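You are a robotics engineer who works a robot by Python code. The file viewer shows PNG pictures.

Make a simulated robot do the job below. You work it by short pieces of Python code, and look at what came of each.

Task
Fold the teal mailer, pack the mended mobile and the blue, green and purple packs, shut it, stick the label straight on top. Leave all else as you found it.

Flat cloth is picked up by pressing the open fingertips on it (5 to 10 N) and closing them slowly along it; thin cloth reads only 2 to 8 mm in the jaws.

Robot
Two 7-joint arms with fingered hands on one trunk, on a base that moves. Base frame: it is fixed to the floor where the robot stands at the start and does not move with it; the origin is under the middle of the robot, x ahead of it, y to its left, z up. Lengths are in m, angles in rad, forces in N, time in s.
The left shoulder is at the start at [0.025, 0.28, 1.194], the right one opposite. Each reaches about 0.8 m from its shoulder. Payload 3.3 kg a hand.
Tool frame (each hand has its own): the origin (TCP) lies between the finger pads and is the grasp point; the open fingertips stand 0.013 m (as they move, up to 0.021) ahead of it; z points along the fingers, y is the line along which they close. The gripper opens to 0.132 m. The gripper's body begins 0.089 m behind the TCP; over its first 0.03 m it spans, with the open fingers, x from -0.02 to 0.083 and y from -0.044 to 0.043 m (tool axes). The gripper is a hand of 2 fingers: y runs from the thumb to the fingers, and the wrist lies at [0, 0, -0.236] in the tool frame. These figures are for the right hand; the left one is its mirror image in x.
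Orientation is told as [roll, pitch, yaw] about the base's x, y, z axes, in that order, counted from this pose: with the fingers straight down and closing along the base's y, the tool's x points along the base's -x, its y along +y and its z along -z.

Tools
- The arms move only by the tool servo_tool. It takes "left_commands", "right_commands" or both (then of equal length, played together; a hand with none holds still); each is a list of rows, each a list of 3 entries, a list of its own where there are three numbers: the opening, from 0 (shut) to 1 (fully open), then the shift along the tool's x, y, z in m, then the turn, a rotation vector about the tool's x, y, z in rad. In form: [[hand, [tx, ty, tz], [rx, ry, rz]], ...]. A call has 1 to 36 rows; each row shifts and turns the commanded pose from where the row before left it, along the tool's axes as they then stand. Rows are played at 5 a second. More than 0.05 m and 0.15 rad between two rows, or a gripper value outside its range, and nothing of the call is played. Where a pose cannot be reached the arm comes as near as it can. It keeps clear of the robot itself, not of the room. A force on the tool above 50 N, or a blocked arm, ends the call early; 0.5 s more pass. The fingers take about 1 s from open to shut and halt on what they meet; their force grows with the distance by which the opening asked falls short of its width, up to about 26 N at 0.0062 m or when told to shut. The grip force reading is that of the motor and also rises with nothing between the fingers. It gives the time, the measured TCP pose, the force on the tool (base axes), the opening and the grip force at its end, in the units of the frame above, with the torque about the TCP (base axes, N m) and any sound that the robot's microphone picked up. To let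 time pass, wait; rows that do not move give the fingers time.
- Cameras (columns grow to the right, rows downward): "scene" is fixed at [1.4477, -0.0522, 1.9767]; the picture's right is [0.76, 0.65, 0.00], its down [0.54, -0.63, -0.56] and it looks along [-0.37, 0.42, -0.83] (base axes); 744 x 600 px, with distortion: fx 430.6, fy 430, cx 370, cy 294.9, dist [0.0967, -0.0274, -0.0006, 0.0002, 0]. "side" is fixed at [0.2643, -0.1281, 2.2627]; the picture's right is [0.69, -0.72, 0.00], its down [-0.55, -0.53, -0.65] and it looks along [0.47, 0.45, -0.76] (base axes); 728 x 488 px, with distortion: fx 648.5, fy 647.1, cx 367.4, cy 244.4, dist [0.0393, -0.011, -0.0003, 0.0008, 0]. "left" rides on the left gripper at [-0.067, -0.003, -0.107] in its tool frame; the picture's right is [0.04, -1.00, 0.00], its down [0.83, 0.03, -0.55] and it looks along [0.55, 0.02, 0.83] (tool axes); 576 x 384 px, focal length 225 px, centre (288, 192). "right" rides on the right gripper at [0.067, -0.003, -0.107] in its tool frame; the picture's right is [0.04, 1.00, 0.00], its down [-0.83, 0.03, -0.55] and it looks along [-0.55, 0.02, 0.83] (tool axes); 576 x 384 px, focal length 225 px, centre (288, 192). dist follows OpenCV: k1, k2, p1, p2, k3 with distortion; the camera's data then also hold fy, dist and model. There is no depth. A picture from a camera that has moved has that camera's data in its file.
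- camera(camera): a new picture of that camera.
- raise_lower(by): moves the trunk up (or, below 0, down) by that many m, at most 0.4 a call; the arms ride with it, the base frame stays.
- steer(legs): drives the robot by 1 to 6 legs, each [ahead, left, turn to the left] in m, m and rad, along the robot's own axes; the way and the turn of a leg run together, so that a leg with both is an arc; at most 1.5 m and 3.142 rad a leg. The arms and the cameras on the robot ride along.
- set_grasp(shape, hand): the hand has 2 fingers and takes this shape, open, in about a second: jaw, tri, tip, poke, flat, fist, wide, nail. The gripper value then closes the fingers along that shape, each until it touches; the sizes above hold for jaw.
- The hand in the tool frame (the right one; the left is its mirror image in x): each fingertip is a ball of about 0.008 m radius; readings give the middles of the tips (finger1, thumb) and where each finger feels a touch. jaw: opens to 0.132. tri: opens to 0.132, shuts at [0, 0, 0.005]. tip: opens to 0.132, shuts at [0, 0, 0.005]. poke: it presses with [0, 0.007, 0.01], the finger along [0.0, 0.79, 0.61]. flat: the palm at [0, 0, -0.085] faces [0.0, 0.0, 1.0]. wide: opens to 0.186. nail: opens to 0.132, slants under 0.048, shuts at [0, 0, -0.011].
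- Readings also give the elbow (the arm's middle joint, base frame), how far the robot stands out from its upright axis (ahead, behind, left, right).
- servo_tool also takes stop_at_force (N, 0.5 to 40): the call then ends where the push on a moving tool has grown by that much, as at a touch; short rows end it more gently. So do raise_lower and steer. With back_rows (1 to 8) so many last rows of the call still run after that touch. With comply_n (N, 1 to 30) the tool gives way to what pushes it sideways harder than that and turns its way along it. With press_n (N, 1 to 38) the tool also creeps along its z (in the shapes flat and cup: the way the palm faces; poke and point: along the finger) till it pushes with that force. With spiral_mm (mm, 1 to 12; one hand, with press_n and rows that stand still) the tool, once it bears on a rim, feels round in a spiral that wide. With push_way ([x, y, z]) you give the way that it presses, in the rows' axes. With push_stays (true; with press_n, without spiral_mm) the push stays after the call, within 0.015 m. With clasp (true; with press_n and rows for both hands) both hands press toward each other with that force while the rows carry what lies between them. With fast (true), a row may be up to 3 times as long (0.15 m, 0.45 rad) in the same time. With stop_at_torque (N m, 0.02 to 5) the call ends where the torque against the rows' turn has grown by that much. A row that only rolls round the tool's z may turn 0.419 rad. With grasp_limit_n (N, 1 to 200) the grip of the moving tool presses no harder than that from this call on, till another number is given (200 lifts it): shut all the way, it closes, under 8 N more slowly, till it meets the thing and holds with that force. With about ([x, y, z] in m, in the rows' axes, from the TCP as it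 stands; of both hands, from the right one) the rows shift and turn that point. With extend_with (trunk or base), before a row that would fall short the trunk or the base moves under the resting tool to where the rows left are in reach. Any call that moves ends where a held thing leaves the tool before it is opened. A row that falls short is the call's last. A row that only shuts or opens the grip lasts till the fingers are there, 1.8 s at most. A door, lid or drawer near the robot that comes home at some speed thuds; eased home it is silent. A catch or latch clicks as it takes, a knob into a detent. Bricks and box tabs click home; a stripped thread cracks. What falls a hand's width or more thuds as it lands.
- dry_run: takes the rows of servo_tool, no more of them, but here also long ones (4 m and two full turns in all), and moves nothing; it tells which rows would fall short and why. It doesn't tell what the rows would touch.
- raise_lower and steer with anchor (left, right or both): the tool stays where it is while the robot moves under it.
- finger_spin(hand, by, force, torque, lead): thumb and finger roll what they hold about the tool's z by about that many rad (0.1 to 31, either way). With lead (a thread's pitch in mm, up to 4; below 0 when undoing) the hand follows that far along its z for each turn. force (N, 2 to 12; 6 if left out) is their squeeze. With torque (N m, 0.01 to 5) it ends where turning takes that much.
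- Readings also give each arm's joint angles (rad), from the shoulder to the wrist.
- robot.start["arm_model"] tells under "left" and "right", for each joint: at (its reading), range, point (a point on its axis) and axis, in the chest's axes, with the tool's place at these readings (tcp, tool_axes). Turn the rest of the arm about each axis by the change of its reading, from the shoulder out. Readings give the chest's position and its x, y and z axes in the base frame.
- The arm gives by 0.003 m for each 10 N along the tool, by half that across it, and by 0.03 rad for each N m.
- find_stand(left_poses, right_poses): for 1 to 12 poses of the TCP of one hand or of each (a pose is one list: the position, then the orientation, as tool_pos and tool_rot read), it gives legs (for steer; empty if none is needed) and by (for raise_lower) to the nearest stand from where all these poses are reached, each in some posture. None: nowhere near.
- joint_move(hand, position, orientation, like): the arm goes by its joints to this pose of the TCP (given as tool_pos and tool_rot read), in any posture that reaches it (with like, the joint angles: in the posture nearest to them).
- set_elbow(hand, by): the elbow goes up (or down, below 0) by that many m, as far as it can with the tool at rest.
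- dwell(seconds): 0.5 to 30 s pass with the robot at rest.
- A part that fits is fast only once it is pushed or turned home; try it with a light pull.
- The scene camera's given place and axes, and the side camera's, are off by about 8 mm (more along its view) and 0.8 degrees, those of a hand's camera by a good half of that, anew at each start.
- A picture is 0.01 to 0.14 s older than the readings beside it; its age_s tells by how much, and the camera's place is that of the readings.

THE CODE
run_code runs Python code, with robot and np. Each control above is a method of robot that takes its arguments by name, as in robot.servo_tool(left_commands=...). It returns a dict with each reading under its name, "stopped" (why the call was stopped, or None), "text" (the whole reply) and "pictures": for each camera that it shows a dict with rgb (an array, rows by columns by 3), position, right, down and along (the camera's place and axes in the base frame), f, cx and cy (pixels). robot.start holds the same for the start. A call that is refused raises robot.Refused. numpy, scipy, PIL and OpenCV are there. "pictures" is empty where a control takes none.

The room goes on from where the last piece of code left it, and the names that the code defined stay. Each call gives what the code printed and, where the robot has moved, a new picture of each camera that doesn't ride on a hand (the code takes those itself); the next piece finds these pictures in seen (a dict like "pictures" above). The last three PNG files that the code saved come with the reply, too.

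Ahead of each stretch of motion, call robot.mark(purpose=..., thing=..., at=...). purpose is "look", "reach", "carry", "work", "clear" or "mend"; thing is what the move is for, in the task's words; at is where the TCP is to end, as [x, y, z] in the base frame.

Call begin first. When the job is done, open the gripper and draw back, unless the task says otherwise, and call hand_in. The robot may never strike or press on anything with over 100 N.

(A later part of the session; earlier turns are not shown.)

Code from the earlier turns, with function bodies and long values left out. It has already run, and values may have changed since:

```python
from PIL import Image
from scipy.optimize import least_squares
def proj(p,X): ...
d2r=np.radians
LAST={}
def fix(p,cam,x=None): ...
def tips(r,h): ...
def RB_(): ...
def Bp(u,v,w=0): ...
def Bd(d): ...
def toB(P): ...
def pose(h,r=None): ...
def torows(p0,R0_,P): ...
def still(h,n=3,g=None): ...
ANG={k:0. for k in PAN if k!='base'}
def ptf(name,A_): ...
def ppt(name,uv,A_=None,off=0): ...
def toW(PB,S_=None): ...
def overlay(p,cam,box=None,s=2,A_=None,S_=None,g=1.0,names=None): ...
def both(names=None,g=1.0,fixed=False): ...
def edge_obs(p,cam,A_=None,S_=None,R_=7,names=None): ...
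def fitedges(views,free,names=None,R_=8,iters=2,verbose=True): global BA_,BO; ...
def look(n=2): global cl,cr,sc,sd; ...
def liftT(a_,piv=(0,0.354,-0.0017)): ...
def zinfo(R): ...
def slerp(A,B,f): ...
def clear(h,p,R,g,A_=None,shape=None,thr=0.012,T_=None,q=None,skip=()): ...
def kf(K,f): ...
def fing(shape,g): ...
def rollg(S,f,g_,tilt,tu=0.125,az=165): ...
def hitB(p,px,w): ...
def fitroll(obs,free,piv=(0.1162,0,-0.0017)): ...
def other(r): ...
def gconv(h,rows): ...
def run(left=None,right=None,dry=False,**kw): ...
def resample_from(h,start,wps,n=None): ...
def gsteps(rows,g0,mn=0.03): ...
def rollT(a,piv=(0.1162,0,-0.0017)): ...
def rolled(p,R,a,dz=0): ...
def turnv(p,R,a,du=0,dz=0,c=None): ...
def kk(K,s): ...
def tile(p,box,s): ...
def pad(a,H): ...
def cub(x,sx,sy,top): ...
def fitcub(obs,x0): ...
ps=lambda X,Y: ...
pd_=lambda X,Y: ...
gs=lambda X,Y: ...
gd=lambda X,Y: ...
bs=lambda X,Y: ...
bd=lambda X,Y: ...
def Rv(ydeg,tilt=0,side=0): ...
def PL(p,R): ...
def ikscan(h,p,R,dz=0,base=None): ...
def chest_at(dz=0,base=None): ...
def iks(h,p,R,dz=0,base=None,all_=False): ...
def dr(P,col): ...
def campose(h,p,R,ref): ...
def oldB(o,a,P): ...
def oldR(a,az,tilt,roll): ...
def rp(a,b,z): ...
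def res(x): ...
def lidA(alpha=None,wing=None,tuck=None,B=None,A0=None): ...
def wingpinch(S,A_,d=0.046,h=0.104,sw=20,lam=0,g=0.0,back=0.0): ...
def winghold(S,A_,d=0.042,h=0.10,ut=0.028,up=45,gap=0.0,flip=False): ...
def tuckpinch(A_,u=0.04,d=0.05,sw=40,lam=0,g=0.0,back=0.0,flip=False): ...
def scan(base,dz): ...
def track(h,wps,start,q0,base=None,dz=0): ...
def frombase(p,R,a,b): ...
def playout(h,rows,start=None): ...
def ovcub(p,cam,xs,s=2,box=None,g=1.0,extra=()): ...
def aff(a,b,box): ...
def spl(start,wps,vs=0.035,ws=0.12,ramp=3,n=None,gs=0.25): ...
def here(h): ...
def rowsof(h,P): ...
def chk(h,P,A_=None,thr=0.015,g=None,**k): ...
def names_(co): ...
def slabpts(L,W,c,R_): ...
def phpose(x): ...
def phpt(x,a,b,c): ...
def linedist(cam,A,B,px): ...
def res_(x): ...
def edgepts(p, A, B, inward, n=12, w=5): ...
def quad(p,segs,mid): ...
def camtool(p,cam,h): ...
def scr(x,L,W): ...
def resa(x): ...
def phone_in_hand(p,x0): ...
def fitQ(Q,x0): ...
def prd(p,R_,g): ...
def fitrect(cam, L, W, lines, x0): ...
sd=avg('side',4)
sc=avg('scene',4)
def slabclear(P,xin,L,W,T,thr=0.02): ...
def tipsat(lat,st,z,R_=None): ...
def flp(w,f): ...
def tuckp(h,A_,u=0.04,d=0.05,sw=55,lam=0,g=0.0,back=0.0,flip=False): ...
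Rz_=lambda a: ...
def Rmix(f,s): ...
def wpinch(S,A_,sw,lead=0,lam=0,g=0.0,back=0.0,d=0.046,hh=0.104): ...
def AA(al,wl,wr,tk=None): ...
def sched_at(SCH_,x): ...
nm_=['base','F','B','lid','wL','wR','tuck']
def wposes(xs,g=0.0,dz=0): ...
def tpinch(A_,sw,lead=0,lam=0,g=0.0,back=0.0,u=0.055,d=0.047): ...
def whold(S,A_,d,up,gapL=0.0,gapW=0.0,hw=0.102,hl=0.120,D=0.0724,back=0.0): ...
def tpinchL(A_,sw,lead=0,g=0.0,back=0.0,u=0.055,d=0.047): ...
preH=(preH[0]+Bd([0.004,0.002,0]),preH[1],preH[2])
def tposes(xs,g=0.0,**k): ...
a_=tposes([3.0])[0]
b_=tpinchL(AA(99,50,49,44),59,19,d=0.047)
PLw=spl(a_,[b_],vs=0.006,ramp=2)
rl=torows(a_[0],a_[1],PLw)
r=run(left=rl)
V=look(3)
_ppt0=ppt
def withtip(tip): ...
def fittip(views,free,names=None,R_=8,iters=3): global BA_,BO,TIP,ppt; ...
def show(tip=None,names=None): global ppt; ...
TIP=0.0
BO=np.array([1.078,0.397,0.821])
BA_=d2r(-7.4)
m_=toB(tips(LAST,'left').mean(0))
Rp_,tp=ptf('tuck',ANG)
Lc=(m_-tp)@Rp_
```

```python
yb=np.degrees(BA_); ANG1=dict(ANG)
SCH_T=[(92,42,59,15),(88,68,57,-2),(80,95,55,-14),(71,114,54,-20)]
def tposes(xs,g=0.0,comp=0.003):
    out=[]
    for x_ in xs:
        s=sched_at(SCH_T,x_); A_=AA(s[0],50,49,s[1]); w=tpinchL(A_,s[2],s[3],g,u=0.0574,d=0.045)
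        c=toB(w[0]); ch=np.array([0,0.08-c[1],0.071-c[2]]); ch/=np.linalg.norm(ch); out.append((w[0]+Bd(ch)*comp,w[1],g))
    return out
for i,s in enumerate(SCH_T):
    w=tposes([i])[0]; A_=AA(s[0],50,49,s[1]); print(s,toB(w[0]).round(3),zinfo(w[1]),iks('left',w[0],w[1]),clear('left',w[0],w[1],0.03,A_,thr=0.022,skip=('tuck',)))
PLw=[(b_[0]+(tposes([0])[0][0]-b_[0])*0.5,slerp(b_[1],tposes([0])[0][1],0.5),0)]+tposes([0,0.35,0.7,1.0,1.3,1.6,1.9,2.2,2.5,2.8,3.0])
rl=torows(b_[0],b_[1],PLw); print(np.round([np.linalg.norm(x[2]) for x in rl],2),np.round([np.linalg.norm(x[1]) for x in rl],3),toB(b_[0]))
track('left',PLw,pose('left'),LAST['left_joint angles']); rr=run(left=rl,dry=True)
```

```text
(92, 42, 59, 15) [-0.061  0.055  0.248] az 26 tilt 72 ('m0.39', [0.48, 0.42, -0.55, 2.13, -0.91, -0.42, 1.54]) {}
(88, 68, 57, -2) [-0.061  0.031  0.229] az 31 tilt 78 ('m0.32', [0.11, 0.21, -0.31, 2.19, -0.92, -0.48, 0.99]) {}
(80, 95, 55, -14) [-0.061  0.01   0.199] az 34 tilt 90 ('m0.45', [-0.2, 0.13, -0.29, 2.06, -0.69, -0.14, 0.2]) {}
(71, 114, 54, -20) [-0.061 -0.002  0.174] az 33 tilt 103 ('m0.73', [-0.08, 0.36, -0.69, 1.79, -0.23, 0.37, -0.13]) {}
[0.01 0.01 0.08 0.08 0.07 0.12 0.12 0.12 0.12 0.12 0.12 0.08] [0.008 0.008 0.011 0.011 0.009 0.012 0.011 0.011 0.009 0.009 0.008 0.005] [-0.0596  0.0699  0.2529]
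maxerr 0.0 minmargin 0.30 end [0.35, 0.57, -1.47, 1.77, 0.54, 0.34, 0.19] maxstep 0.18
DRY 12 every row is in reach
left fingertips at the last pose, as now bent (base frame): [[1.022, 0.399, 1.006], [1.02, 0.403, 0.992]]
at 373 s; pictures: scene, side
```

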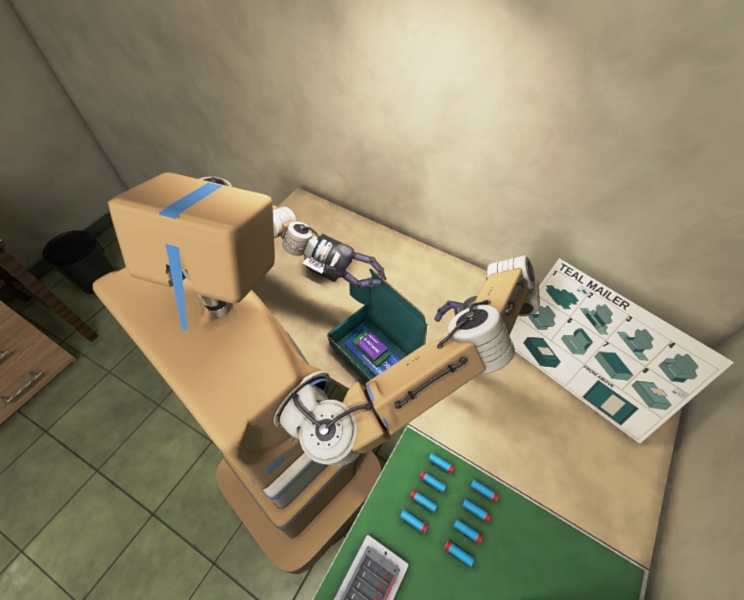

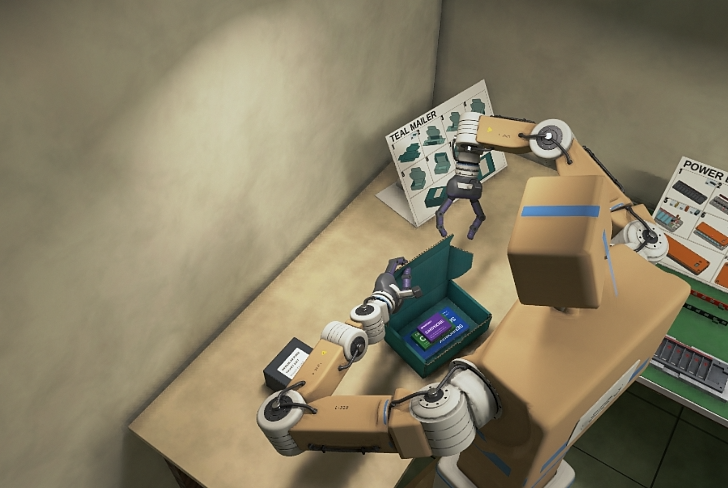

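```python
SCH_T=[(92,42,59,27),(88,70,57,5),(80,95,55,-12),(71,114,54,-20)]
robot.mark(purpose="work", thing="teal mailer's tuck flap", at=[float(x) for x in tposes([3])[0][0]])
PLw=[(b_[0]+(tposes([0])[0][0]-b_[0])*0.5,slerp(b_[1],tposes([0])[0][1],0.55),0)]+tposes([0,0.35,0.7,1.0])
rl=torows(b_[0],b_[1],PLw); print(np.round([np.linalg.norm(x[2]) for x in rl],2))
r=run(left=rl); print(r['left_torque'],other(r))
ANG.update(AA(88,50,49,66)); V=look(3)
fitedges(V,['x','y','yaw','B','lid','tuck'],names=['F','B','lid','wL','wR','tuck','oL','oR'],iters=4,R_=10); show()
m_=toB(tips(LAST,'left').mean(0)); Rp_,tp=ptf('tuck',ANG); Lc=(m_-tp)@Rp_; print(Lc.round(4),180-ANG['B']-ANG['lid'])
```

```text
[0.12 0.1  0.06 0.06 0.05]
t 374.6 stopped: None {'left_touch': [[-0.0016, 0.0047, 0.0045], [0.001, 0.0011, 0.0045]], "left joints allow a turn about the tool's z of": [4.014, -2.094]}
  left tcpB [-0.06    0.029   0.2304] zB [ 0.84  0.53 -0.12] F_B [ 1.6 -0.6  6.9] gap 0.0 gf 18.1 tipsB [[-0.0553, 0.0338, 0.2387], [-0.0565, 0.0297, 0.2245]] q [0.74, 0.72, -1.5, 2.19, 0.25, -0.35, 0.95]
[0.0, -0.02, -0.05] []
n [21, 33, 54, 33] rms 1.35 [1.0784 0.3955 0.821 ] -6.65 {'B': np.float64(84.5), 'lid': np.float64(7.7), 'tuck': np.float64(64.6)}
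[-0.0558  0.3358  0.0014] 87.7286880537285
at 375 s; pictures: scene, side, hl.png, hr.png, c.png
```

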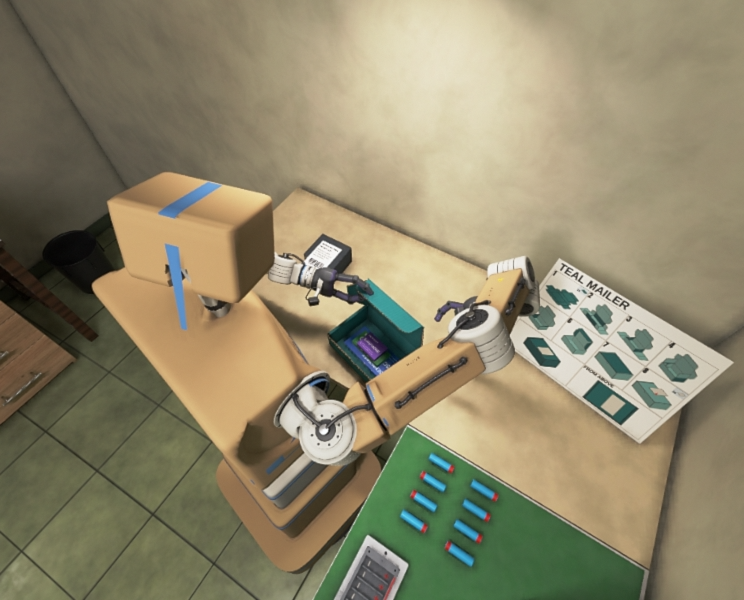

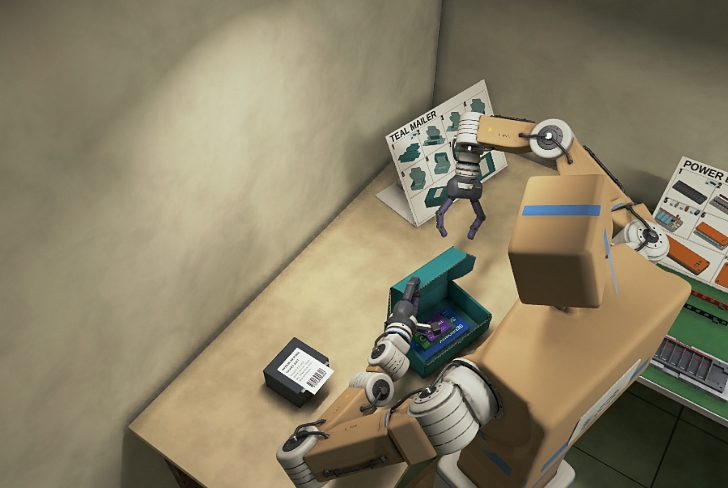

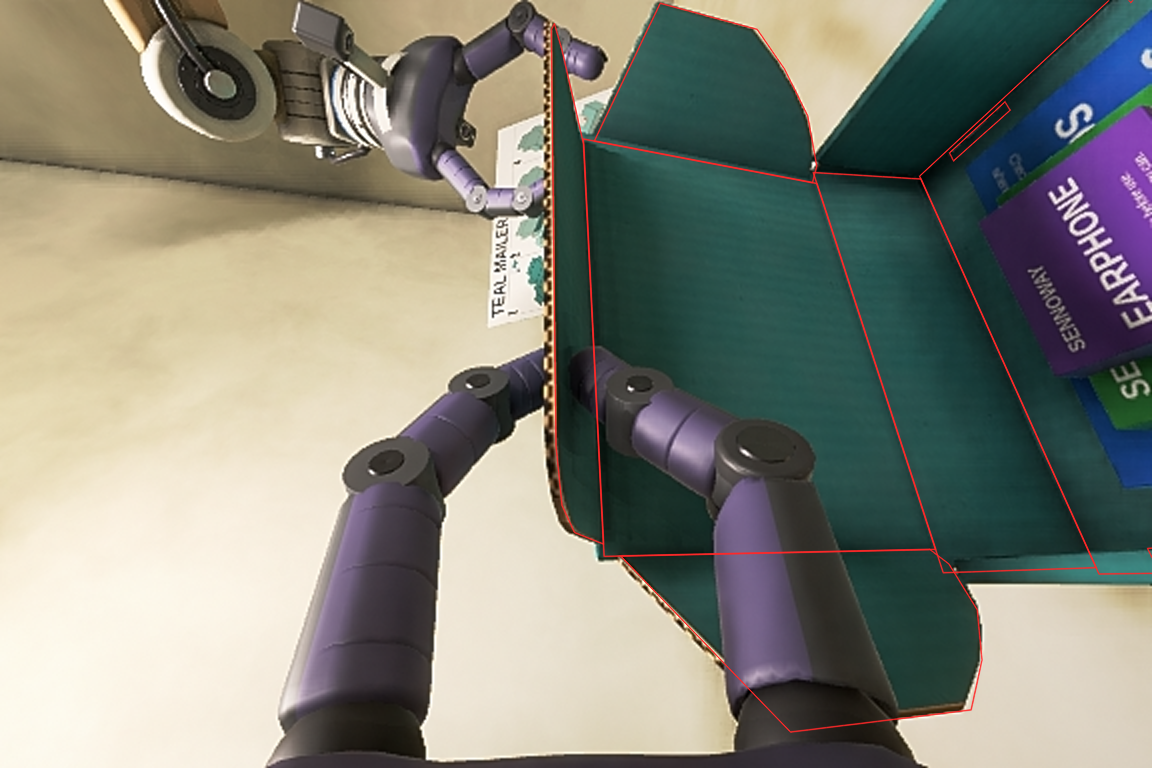

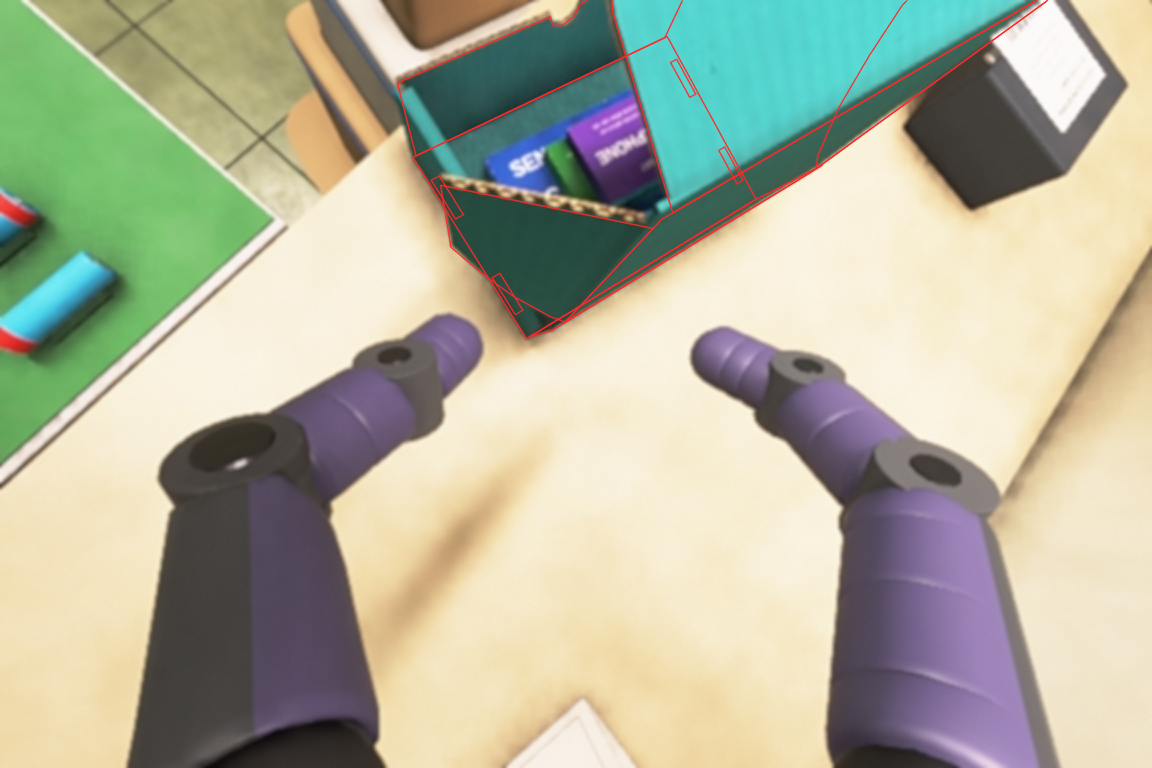

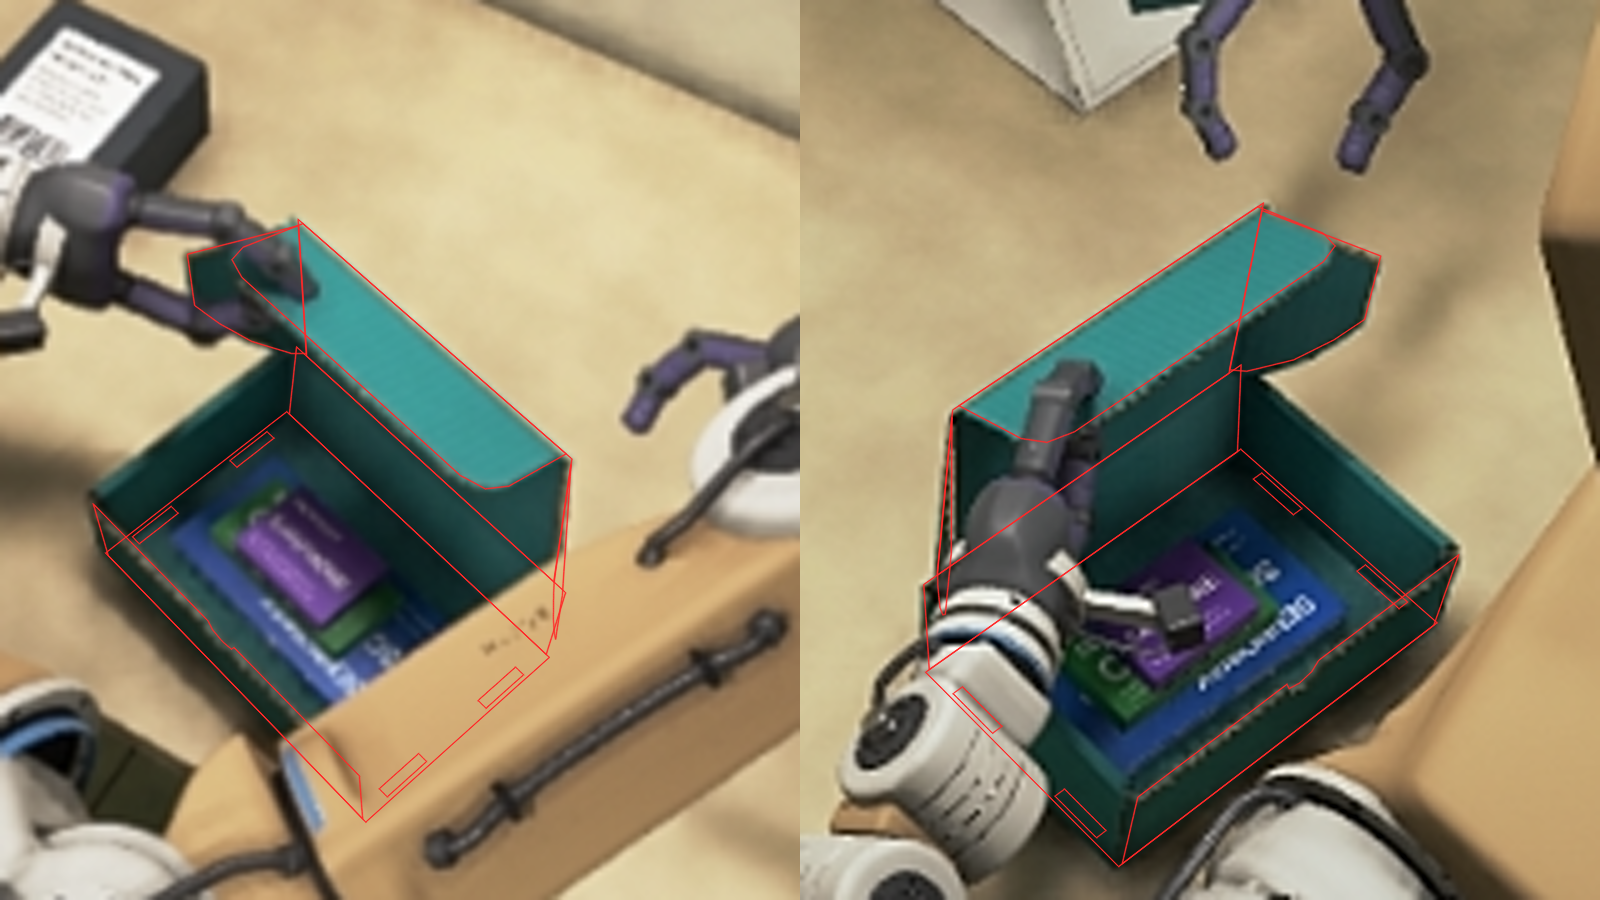

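```python
print(ANG1); print(ANG)
V=look(2)
show()
```

```text
{'F': np.float64(86.5610446353759), 'B': np.float64(85.9276589701092), 'lid': np.float64(1.9846927705009787), 'tuck': np.float64(16.92062726997774), 'eFR': 90, 'eBR': 90, 'wR': np.float64(48.34165843883788), 'oR': 90, 'sR': 90, 'iR': 90, 'eFL': 90, 'eBL': 90, 'wL': np.float64(50.41692664781708), 'oL': 90, 'sL': 90, 'iL': 90}
{'F': np.float64(86.5610446353759), 'B': np.float64(84.52916719458158), 'lid': np.float64(7.742144751689925), 'tuck': np.float64(64.63811563717516), 'eFR': 90, 'eBR': 90, 'wR': 49, 'oR': 90, 'sR': 90, 'iR': 90, 'eFL': 90, 'eBL': 90, 'wL': 50, 'oL': 90, 'sL': 90, 'iL': 90}
at 375 s; pictures: hl.png, hr.png, c.png
```

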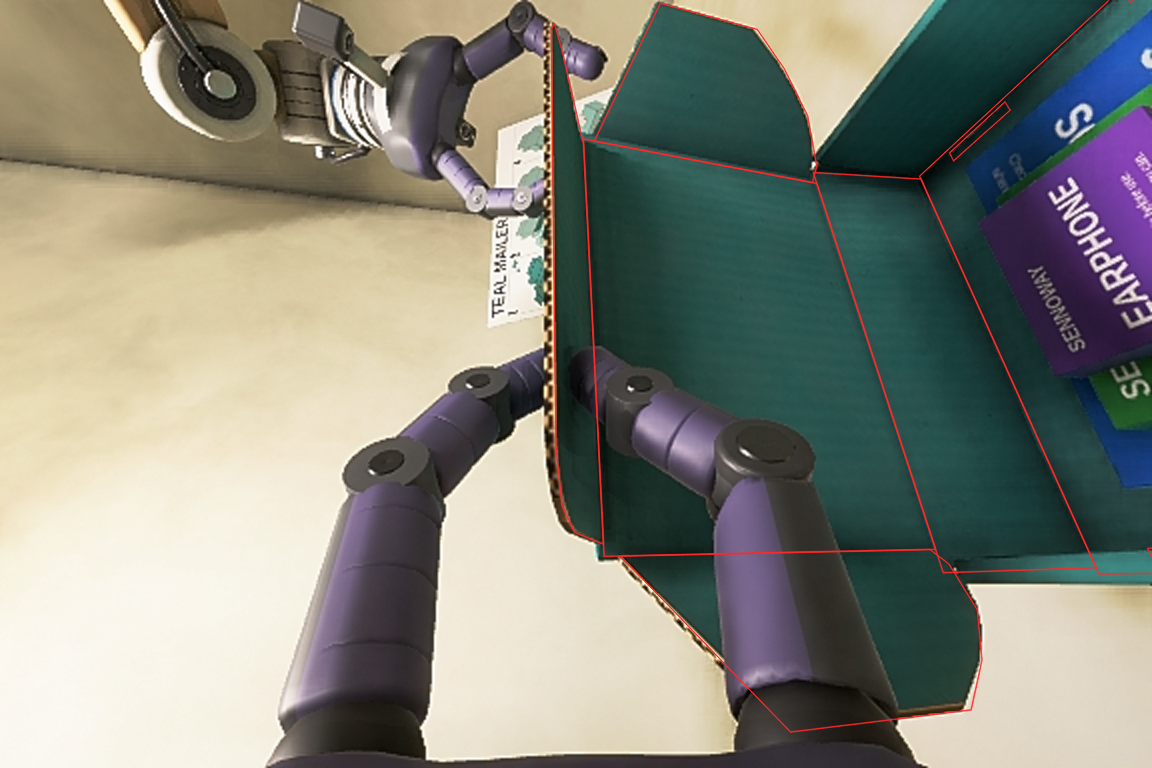

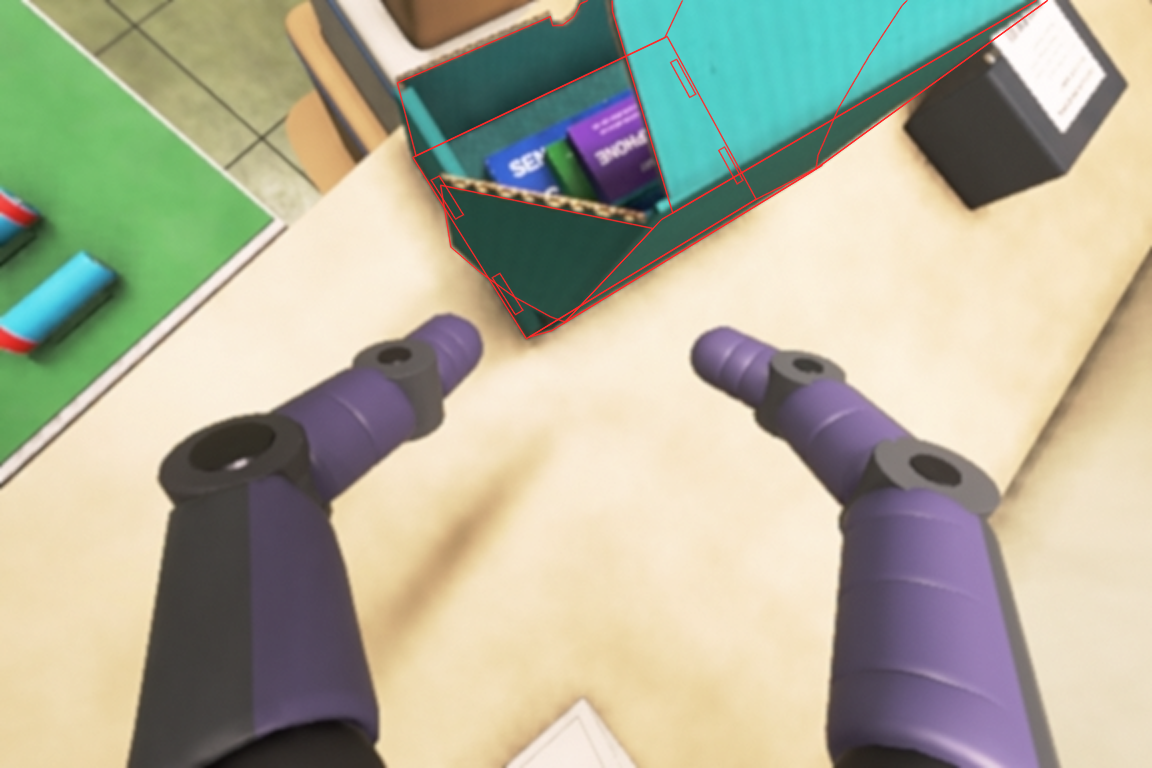

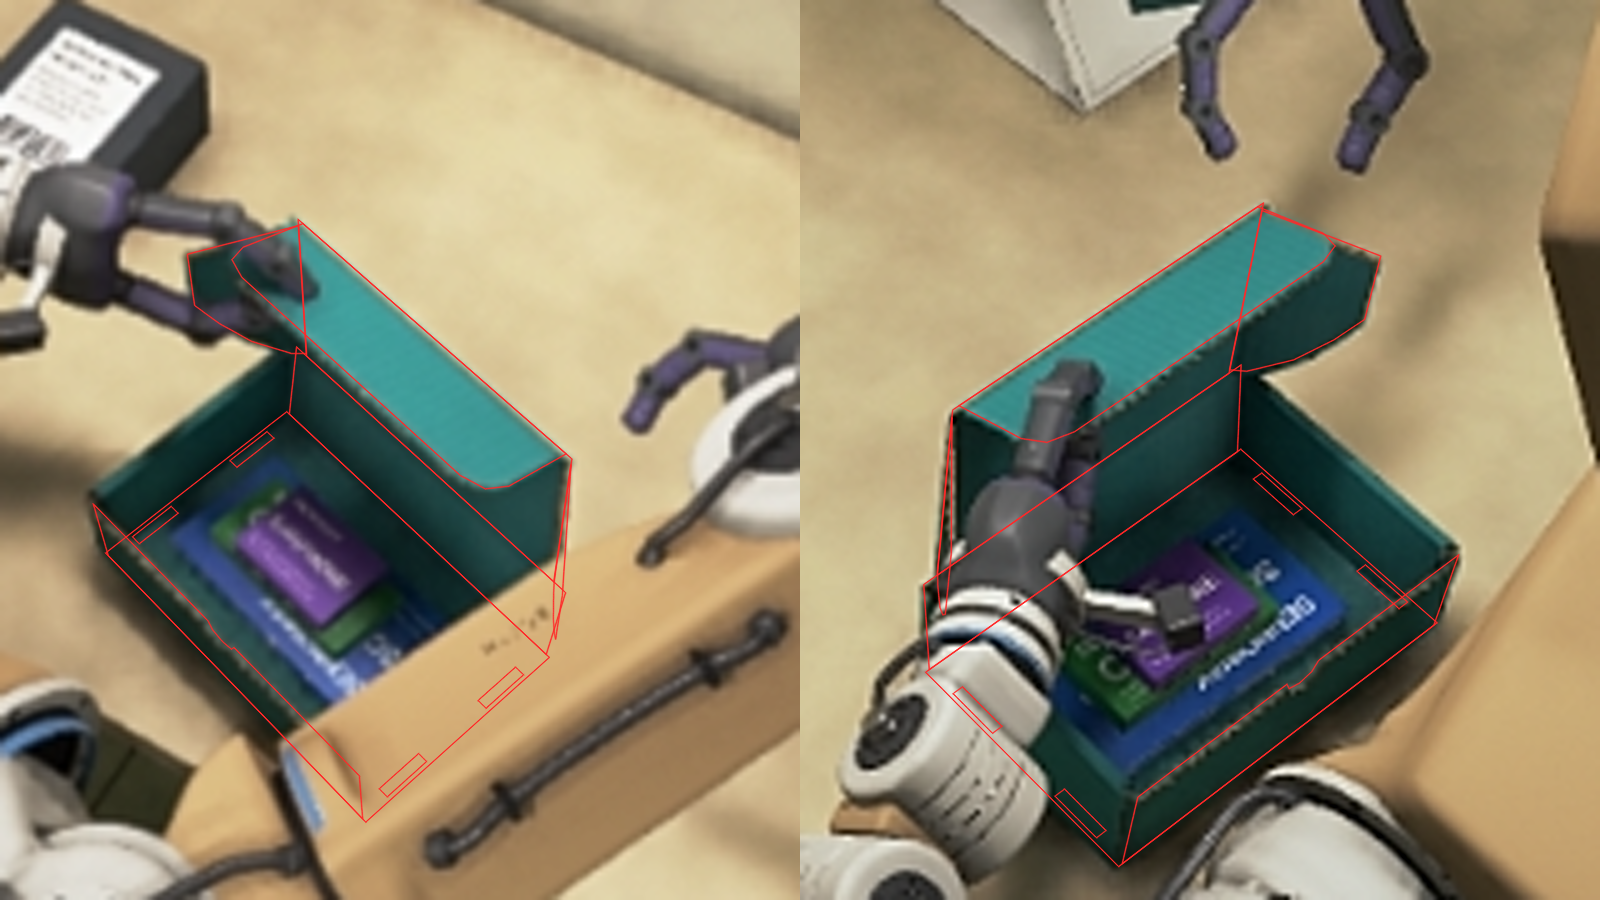

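```python
P=tposes([1.3,1.6,1.9,2.2,2.5,2.8,3.0])
rows=torows(*tposes([1.0])[0][:2],P)
print([ (round(np.linalg.norm(r_[1]),4),round(np.linalg.norm(r_[2]),3)) for r_ in rows])
robot.mark(purpose='work',thing="teal mailer's tuck flap",at=P[-1][0].tolist())
r=run(left=rows)
print(other(r), r['left_touch'] if 'left_touch' in r else None)
V=look(2)
ANG.update(AA(71,50,49,110))
fitedges(V,['x','y','yaw','lid','tuck'],names=nm_,iters=4,R_=12)
print('alpha',180-ANG['B']-ANG['lid'])
show()
```

```text
[(np.float64(0.0112), np.float64(0.084)), (np.float64(0.0106), np.float64(0.084)), (np.float64(0.0101), np.float64(0.084)), (np.float64(0.0092), np.float64(0.098)), (np.float64(0.0086), np.float64(0.105)), (np.float64(0.0081), np.float64(0.105)), (np.float64(0.0051), np.float64(0.07))]
t 376.5 stopped: None {'left_touch': [[0.0016, 0.0047, 0.0062], [-0.0012, -0.0004, 0.0035]], "left joints allow a turn about the tool's z of": [3.491, -2.967]}
  left tcpB [-0.0595 -0.0015  0.1785] zB [0.81 0.54 0.24] F_B [1.2 0.3 8.4] gap 0.0 gf 18.0 tipsB [[-0.0549, -0.0023, 0.1882], [-0.0561, 0.0027, 0.1742]] q [0.44, 0.56, -1.62, 1.77, 0.67, 0.3, 0.23]
[] [[0.0016, 0.0047, 0.0062], [-0.0012, -0.0004, 0.0035]]
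n [21, 23, 29, 29] rms 2.41 [1.0787 0.3953 0.821 ] -6.2 {'lid': np.float64(20.6), 'tuck': np.float64(118.7)}
alpha 73.50413634142902
at 377 s; pictures: scene, side, hl.png, hr.png, c.png
```

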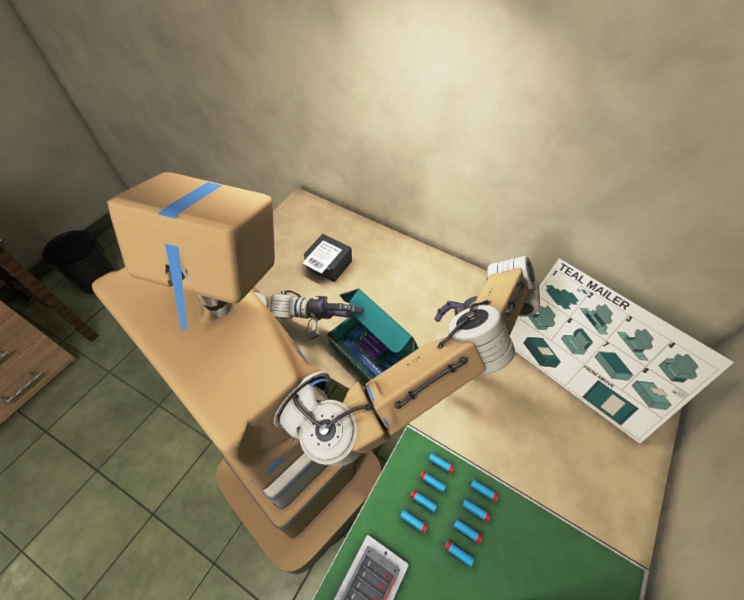

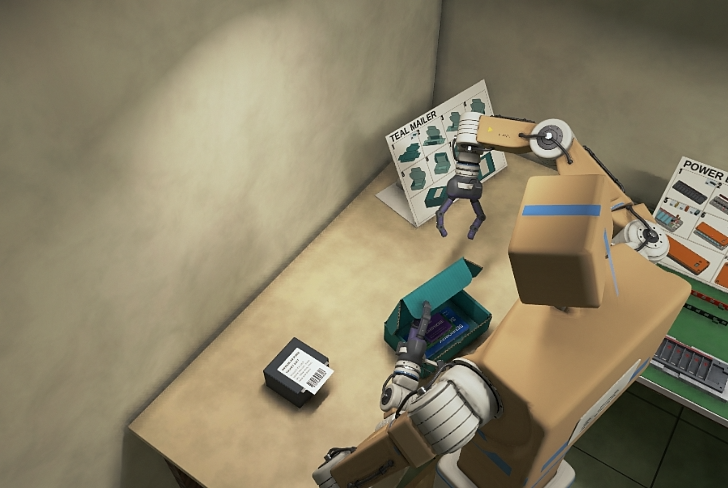

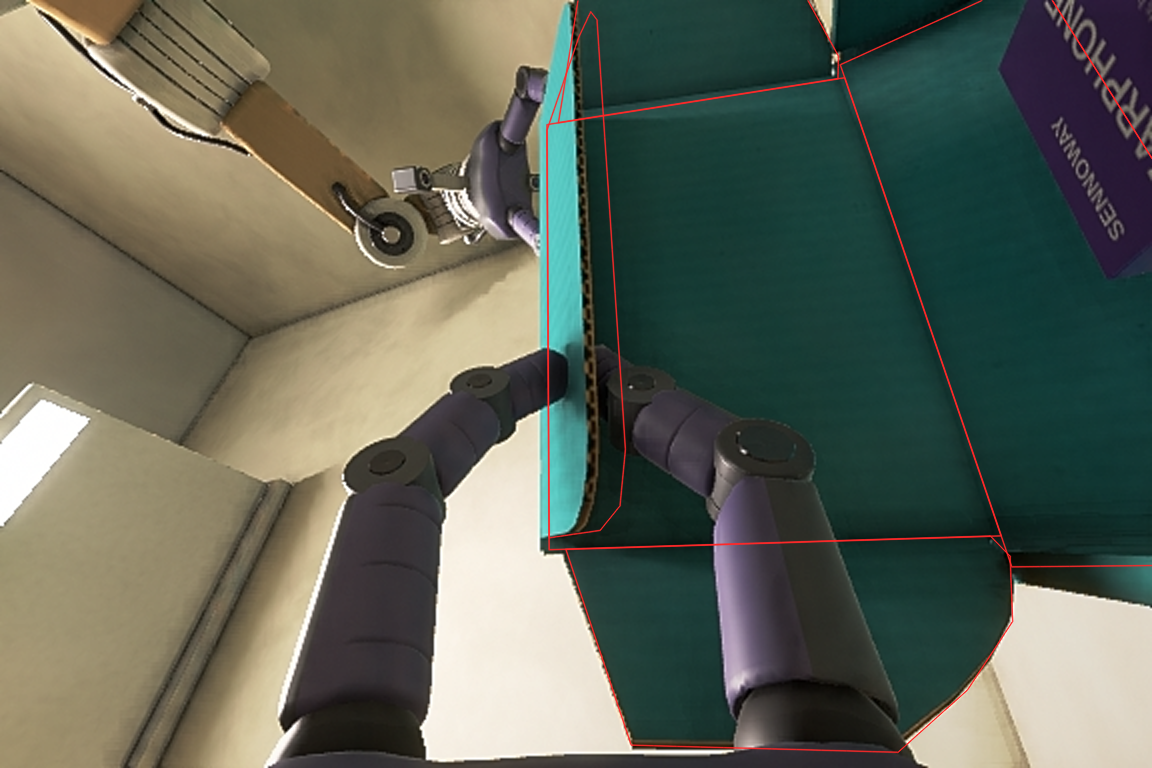

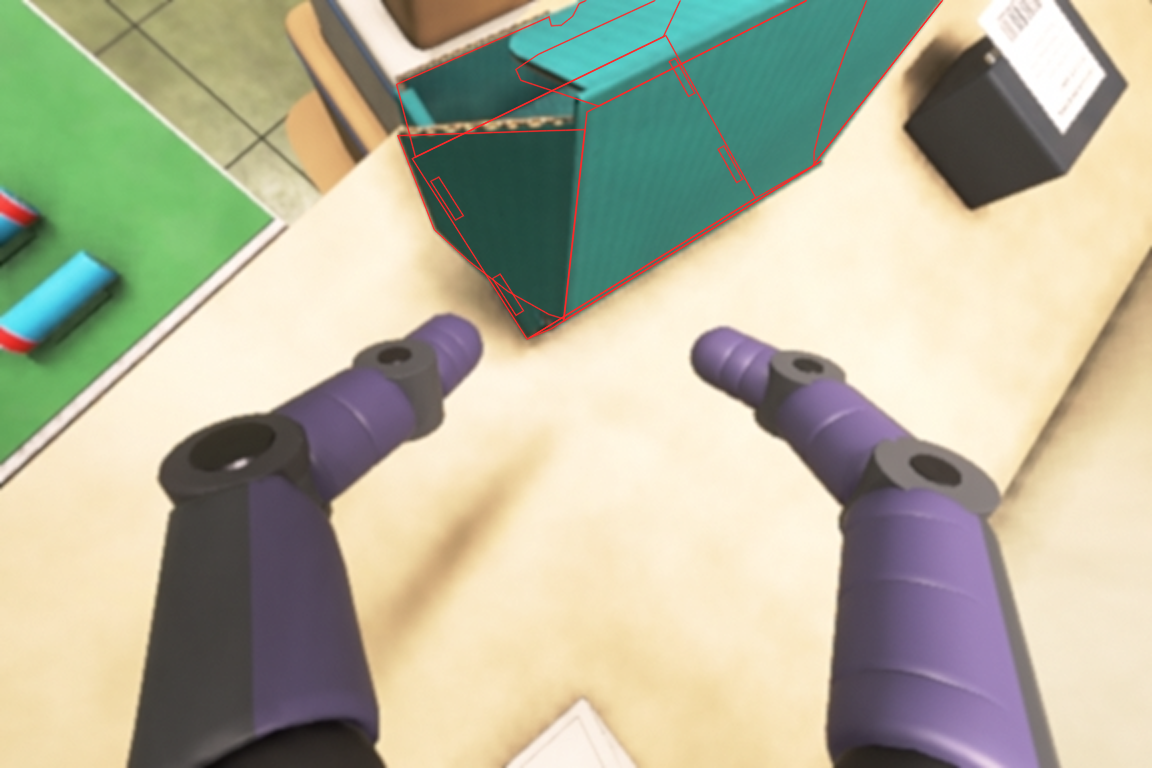

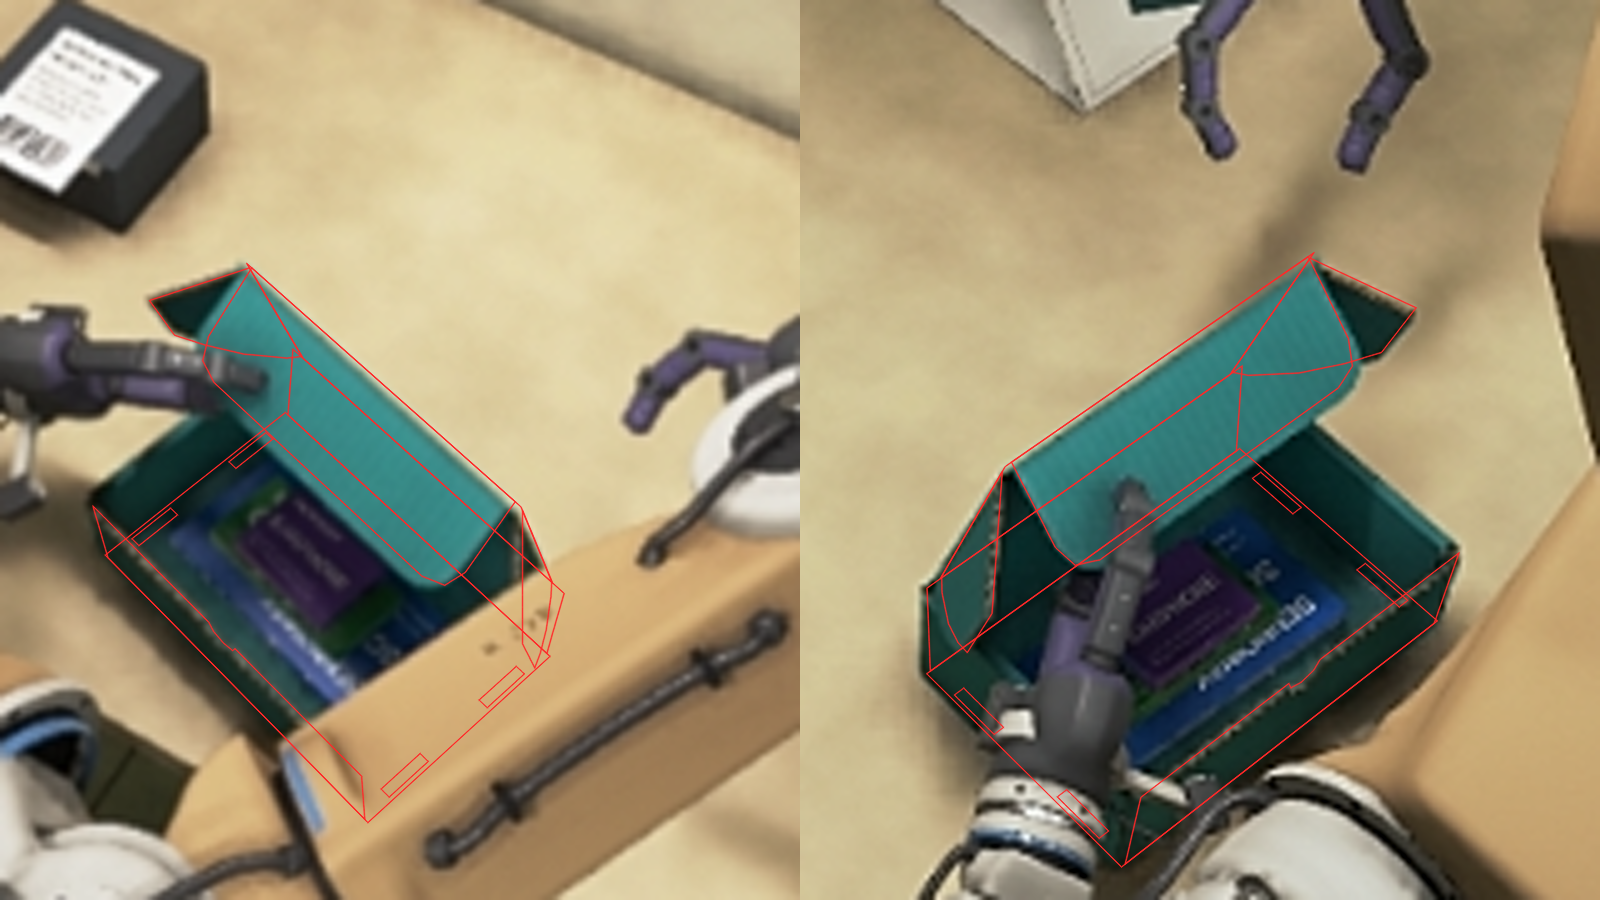

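```python
ANG.update(AA(72.5,50,49,110))
fitedges(V,['x','y','yaw','lid','tuck'],names=nm_,iters=2,R_=5)
print('alpha',180-ANG['B']-ANG['lid'])
for S,h in(('L','left'),('R','right')):
    for al,th,d,up in[(84,49,.052,56),(83,70,.044,53),(80,94,.042,45),(60,95,.042,35),(45,95,.042,27),(35,95,.042,22)]:
        A_=AA(al,th,th,56); w=whold(S,A_,d,up)
        print(S,al,th,toB(w[0]).round(3),zinfo(w[1]),round(w[2],2),iks(h,w[0],w[1]),clear(h,*w,A_,thr=0.006))
print(toB(preH[0]),zinfo(preH[1]),LAST['right_joint angles'])
```

```text
n [21, 24, 16, 31] rms 1.03 [1.0782 0.3942 0.821 ] -6.55 {'lid': np.float64(21.0), 'tuck': np.float64(109.8)}
alpha 73.05972073737281
L 84 49 [-0.12   0.058  0.184] az -24 tilt 33 0.42 ('m0.50', [1.7, 0.3, -1.83, 1.37, -0.97, 0.62, 1.75]) {'ftip-lid': 0, 'f0-lid': 3, 'ttip-wL': 0, 't0-wL': 4}
L 83 70 [-0.105  0.053  0.183] az -20 tilt 36 0.42 ('m0.56', [1.66, 0.34, -1.79, 1.45, -0.91, 0.55, 1.87]) {'ftip-lid': 0, 'f0-lid': 3, 'ttip-wL': 0, 't0-wL': 5}
L 80 94 [-0.091  0.045  0.181] az -17 tilt 42 0.42 ('m0.58', [1.54, 0.4, -1.67, 1.49, -0.89, 0.5, 1.88]) {'ftip-lid': 0, 'f0-lid': 3, 'ttip-wL': 0, 't0-wL': 5}
L 60 95 [-0.091  0.01   0.162] az -7 tilt 46 0.42 ('m0.53', [1.26, 0.56, -1.4, 1.79, -0.94, 0.16, 1.65]) {'ftip-lid': 0, 'f0-lid': 4, 'ttip-wL': 0, 't0-wL': 5}
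L 45 95 [-0.091 -0.011  0.141] az -2 tilt 48 0.42 ('m0.57', [1.08, 0.62, -1.31, 1.9, -0.9, 0.03, 1.4]) {'ftip-lid': 0, 'f0-lid': 4, 'ttip-wL': 0, 't0-wL': 6}
L 35 95 [-0.091 -0.021  0.124] az 0 tilt 49 0.42 ('m0.58', [0.96, 0.64, -1.26, 1.94, -0.88, -0.05, 1.2]) {'ftip-lid': 0, 'f0-lid': 4, 'ttip-wL': 0, 't0-wL': 6}
R 84 49 [0.12  0.058 0.184] az -155 tilt 33 0.42 ('m0.49', [1.8, 0.69, -1.97, 1.57, -0.98, 0.67, 1.6]) {'ftip-lid': 0, 'f0-lid': 3, 'ttip-wR': 0, 't0-wR': 4}
R 83 70 [0.105 0.053 0.183] az -159 tilt 36 0.42 ('m0.51', [1.73, 0.74, -1.88, 1.63, -0.96, 0.61, 1.7]) {'ftip-lid': 0, 'f0-lid': 3, 'ttip-wR': 0, 't0-wR': 5}
R 80 94 [0.091 0.045 0.181] az -162 tilt 42 0.42 ('m0.54', [1.59, 0.8, -1.75, 1.66, -0.93, 0.6, 1.73]) {'ftip-lid': 0, 'f0-lid': 3, 'ttip-wR': 0, 't0-wR': 5}
R 60 95 [0.091 0.01  0.162] az -172 tilt 46 0.42 ('m0.50', [1.21, 0.99, -1.35, 1.92, -0.97, 0.33, 1.49]) {'ftip-lid': 0, 'f0-lid': 4, 'ttip-wR': 0, 't0-wR': 5}
R 45 95 [ 0.091 -0.011  0.141] az -177 tilt 48 0.42 ('m0.50', [0.94, 1.05, -1.15, 2.01, -0.93, 0.23, 1.23]) {'ftip-lid': 0, 'f0-lid': 4, 'ttip-wR': 0, 't0-wR': 6}
R 35 95 [ 0.091 -0.021  0.124] az -179 tilt 49 0.42 ('m0.48', [0.83, 1.08, -1.13, 2.04, -0.85, 0.19, 1.05]) {'ftip-lid': 0, 'f0-lid': 4, 'ttip-wR': 0, 't0-wR': 6}
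[0.145  0.0995 0.2158] az -141 tilt 37 [1.859, 0.325, -2.313, 0.932, -1.213, 1.243, 1.176]
at 377 s; pictures: none, as the robot has not moved
```

```python
def ffollow(al,tk,sw,lead,g,d=0.047,u=-0.056,lift=0.0):
    A_=AA(al,50,49,tk); R_=tpinchL(A_,sw,lead)[1]; Fc=Bp(*ppt('tuck',(u,0.289+d),A_,-0.0097-lift)[0])
    return Fc-R_@np.array([0,0.008+0.066*g,0.005]),R_,g
Ar=AA(84,50,49,55)
preL=whold('L',Ar,0.052,56,gapL=0.010,gapW=0.010,back=0.045)
print(toB(preL[0]),zinfo(preL[1]),preL[2],RB_().T@preL[1])
p0,R0l=pose('left')
w1=ffollow(79,84,58,-20,0.3); w2=ffollow(84,56,62,-14,0.42,lift=0.002,u=-0.075)
w3R=slerp(w2[1],preL[1],0.35); w3=(Bp(-0.165,0.02,0.235),w3R,0.42)
w4=(Bp(-0.172,0.062,0.238),slerp(w2[1],preL[1],0.8),0.42)
for w in(w1,w2,w3,w4): print(toB(w[0]).round(3),zinfo(w[1]))
print(clear('left',p0,R0l,0.3,AA(75,50,49,92),thr=0.012))
print(clear('left',*w1,AA(79,50,49,84),thr=0.012)); print(clear('left',*w2,Ar,thr=0.012))
PL=spl((p0,R0l,0.3),[w1,w2,w3,w4,preL],vs=0.03,ws=0.13)
print(len(PL)); chk('left',PL,Ar,thr=0.012)
track('left',[w1,w2,w3,w4,preL],(p0,R0l),LAST['left_joint angles'])
```

```text
[-0.1526  0.0739  0.2223] az -19 tilt 34 0.41969696969696973 [[-0.4546  0.7169  0.5286]
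 [ 0.7598  0.6218 -0.1898]
 [-0.4648  0.3153 -0.8274]]
[-0.06  -0.006  0.192] az 31 tilt 82
[-0.079  0.002  0.221] az 21 tilt 71
[-0.165  0.02   0.235] az 10 tilt 57
[-0.172  0.062  0.238] az -7 tilt 40
{'ftip-tuck': 0, 'f0-tuck': 2, 'f1-tuck': 4}
{'ftip-tuck': -1, 'f0-tuck': 3, 'f1-tuck': 8}
{'ftip-tuck': 1, 'f0-tuck': 3, 'f1-tuck': 6}
19
6 [-0.061 -0.006  0.195] {'f0-tuck': 10, 'f1-tuck': 5}
7 [-0.064 -0.004  0.203] {'ftip-tuck': 2, 'f0-tuck': -1, 'f1-tuck': -6, 'f2-tuck': 9}
8 [-0.07  -0.001  0.212] {'ftip-tuck': -10, 'f0-tuck': -8, 'f1-tuck': -5}
9 [-0.078  0.002  0.22 ] {'ftip-tuck': -1, 'f0-tuck': 2, 'f1-tuck': 5}
10 [-0.099  0.005  0.226] {'ftip-tuck': 6, 'f0-tuck': 8}
maxerr 0.0 minmargin 0.26 end [1.81, 0.4, -1.88, 1.42, -0.94, 0.69, 1.81] maxstep 0.19
at 377 s; pictures: none, as the robot has not moved
```

```python
robot.mark(purpose='clear',thing="teal mailer's tuck flap",at=preL[0].tolist())
r=run(left=still('left',1,0.3))
print(r.get('left_touch'))
t_=r.get('left_touch')
ok = (t_ is None) or (t_[1] is None) or (len(t_)<2)
print('thumb free',ok)
if ok:
    p0,R0l=pose('left')
    PL=spl((p0,R0l,0.3),[w1,w2,w3,w4,preL],vs=0.035,ws=0.14)
    rows=gsteps(torows(p0,R0l,PL),0.3)
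    r=run(left=rows,stop_at_force=None) if False else run(left=rows)
    print(r.get('left_touch'),other(r))
    V=look(2)
    ANG.update(AA(84,50,49,55))
    fitedges(V,['lid','tuck'],names=nm_,iters=3,R_=14)
    fitedges(V,['x','y','yaw','lid','tuck','wL','wR'],names=nm_,iters=3,R_=7)
    print('alpha',180-ANG['B']-ANG['lid'])
    show()
```

```text
t 379.7 stopped: None {'left_mean force': [-0.21, -0.18, 2.29], 'left_touch': [[-0.0006, 0.0224, 0.0052], None], 'right_mean force': [-0.08, 0.17, -0.08], "left joints allow a turn about the tool's z of": [3.491, -2.967]}
  left tcpB [-0.061  -0.0004  0.1797] zB [0.81 0.54 0.24] F_B [-2.  -0.2  2.2] gap 0.0396 gf 0.0 tipsB [[-0.0556, -0.0091, 0.2067], [-0.0567, 0.0138, 0.155]] q [0.44, 0.56, -1.61, 1.78, 0.67, 0.3, 0.22]
[[-0.0006, 0.0224, 0.0052], None]
thumb free True
t 383.8 stopped: None {"left joints allow a turn about the tool's z of": [5.236, -1.396]}
  left tcpB [-0.1481  0.075   0.2144] zB [ 0.52 -0.2  -0.83] F_B [ 1.  -0.9 -0.5] gap 0.0562 gf 0.0 tipsB [[-0.1196, 0.0966, 0.2205], [-0.1716, 0.0515, 0.1995]] q [1.72, 0.38, -1.7, 1.37, -1.13, 0.62, 1.73]
None []
n [40, 33, 26, 29] rms 2.16 [1.0782 0.3942 0.821 ] -6.55 {'lid': np.float64(6.5), 'tuck': np.float64(62.8)}
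n [39, 32, 30, 32] rms 1.08 [1.0796 0.3946 0.821 ] -6.14 {'lid': np.float64(7.1), 'tuck': np.float64(62.0), 'wL': np.float64(45.1), 'wR': np.float64(48.4)}
alpha 86.98405133125354
at 384 s; pictures: scene, side, hl.png, hr.png, c.png
```

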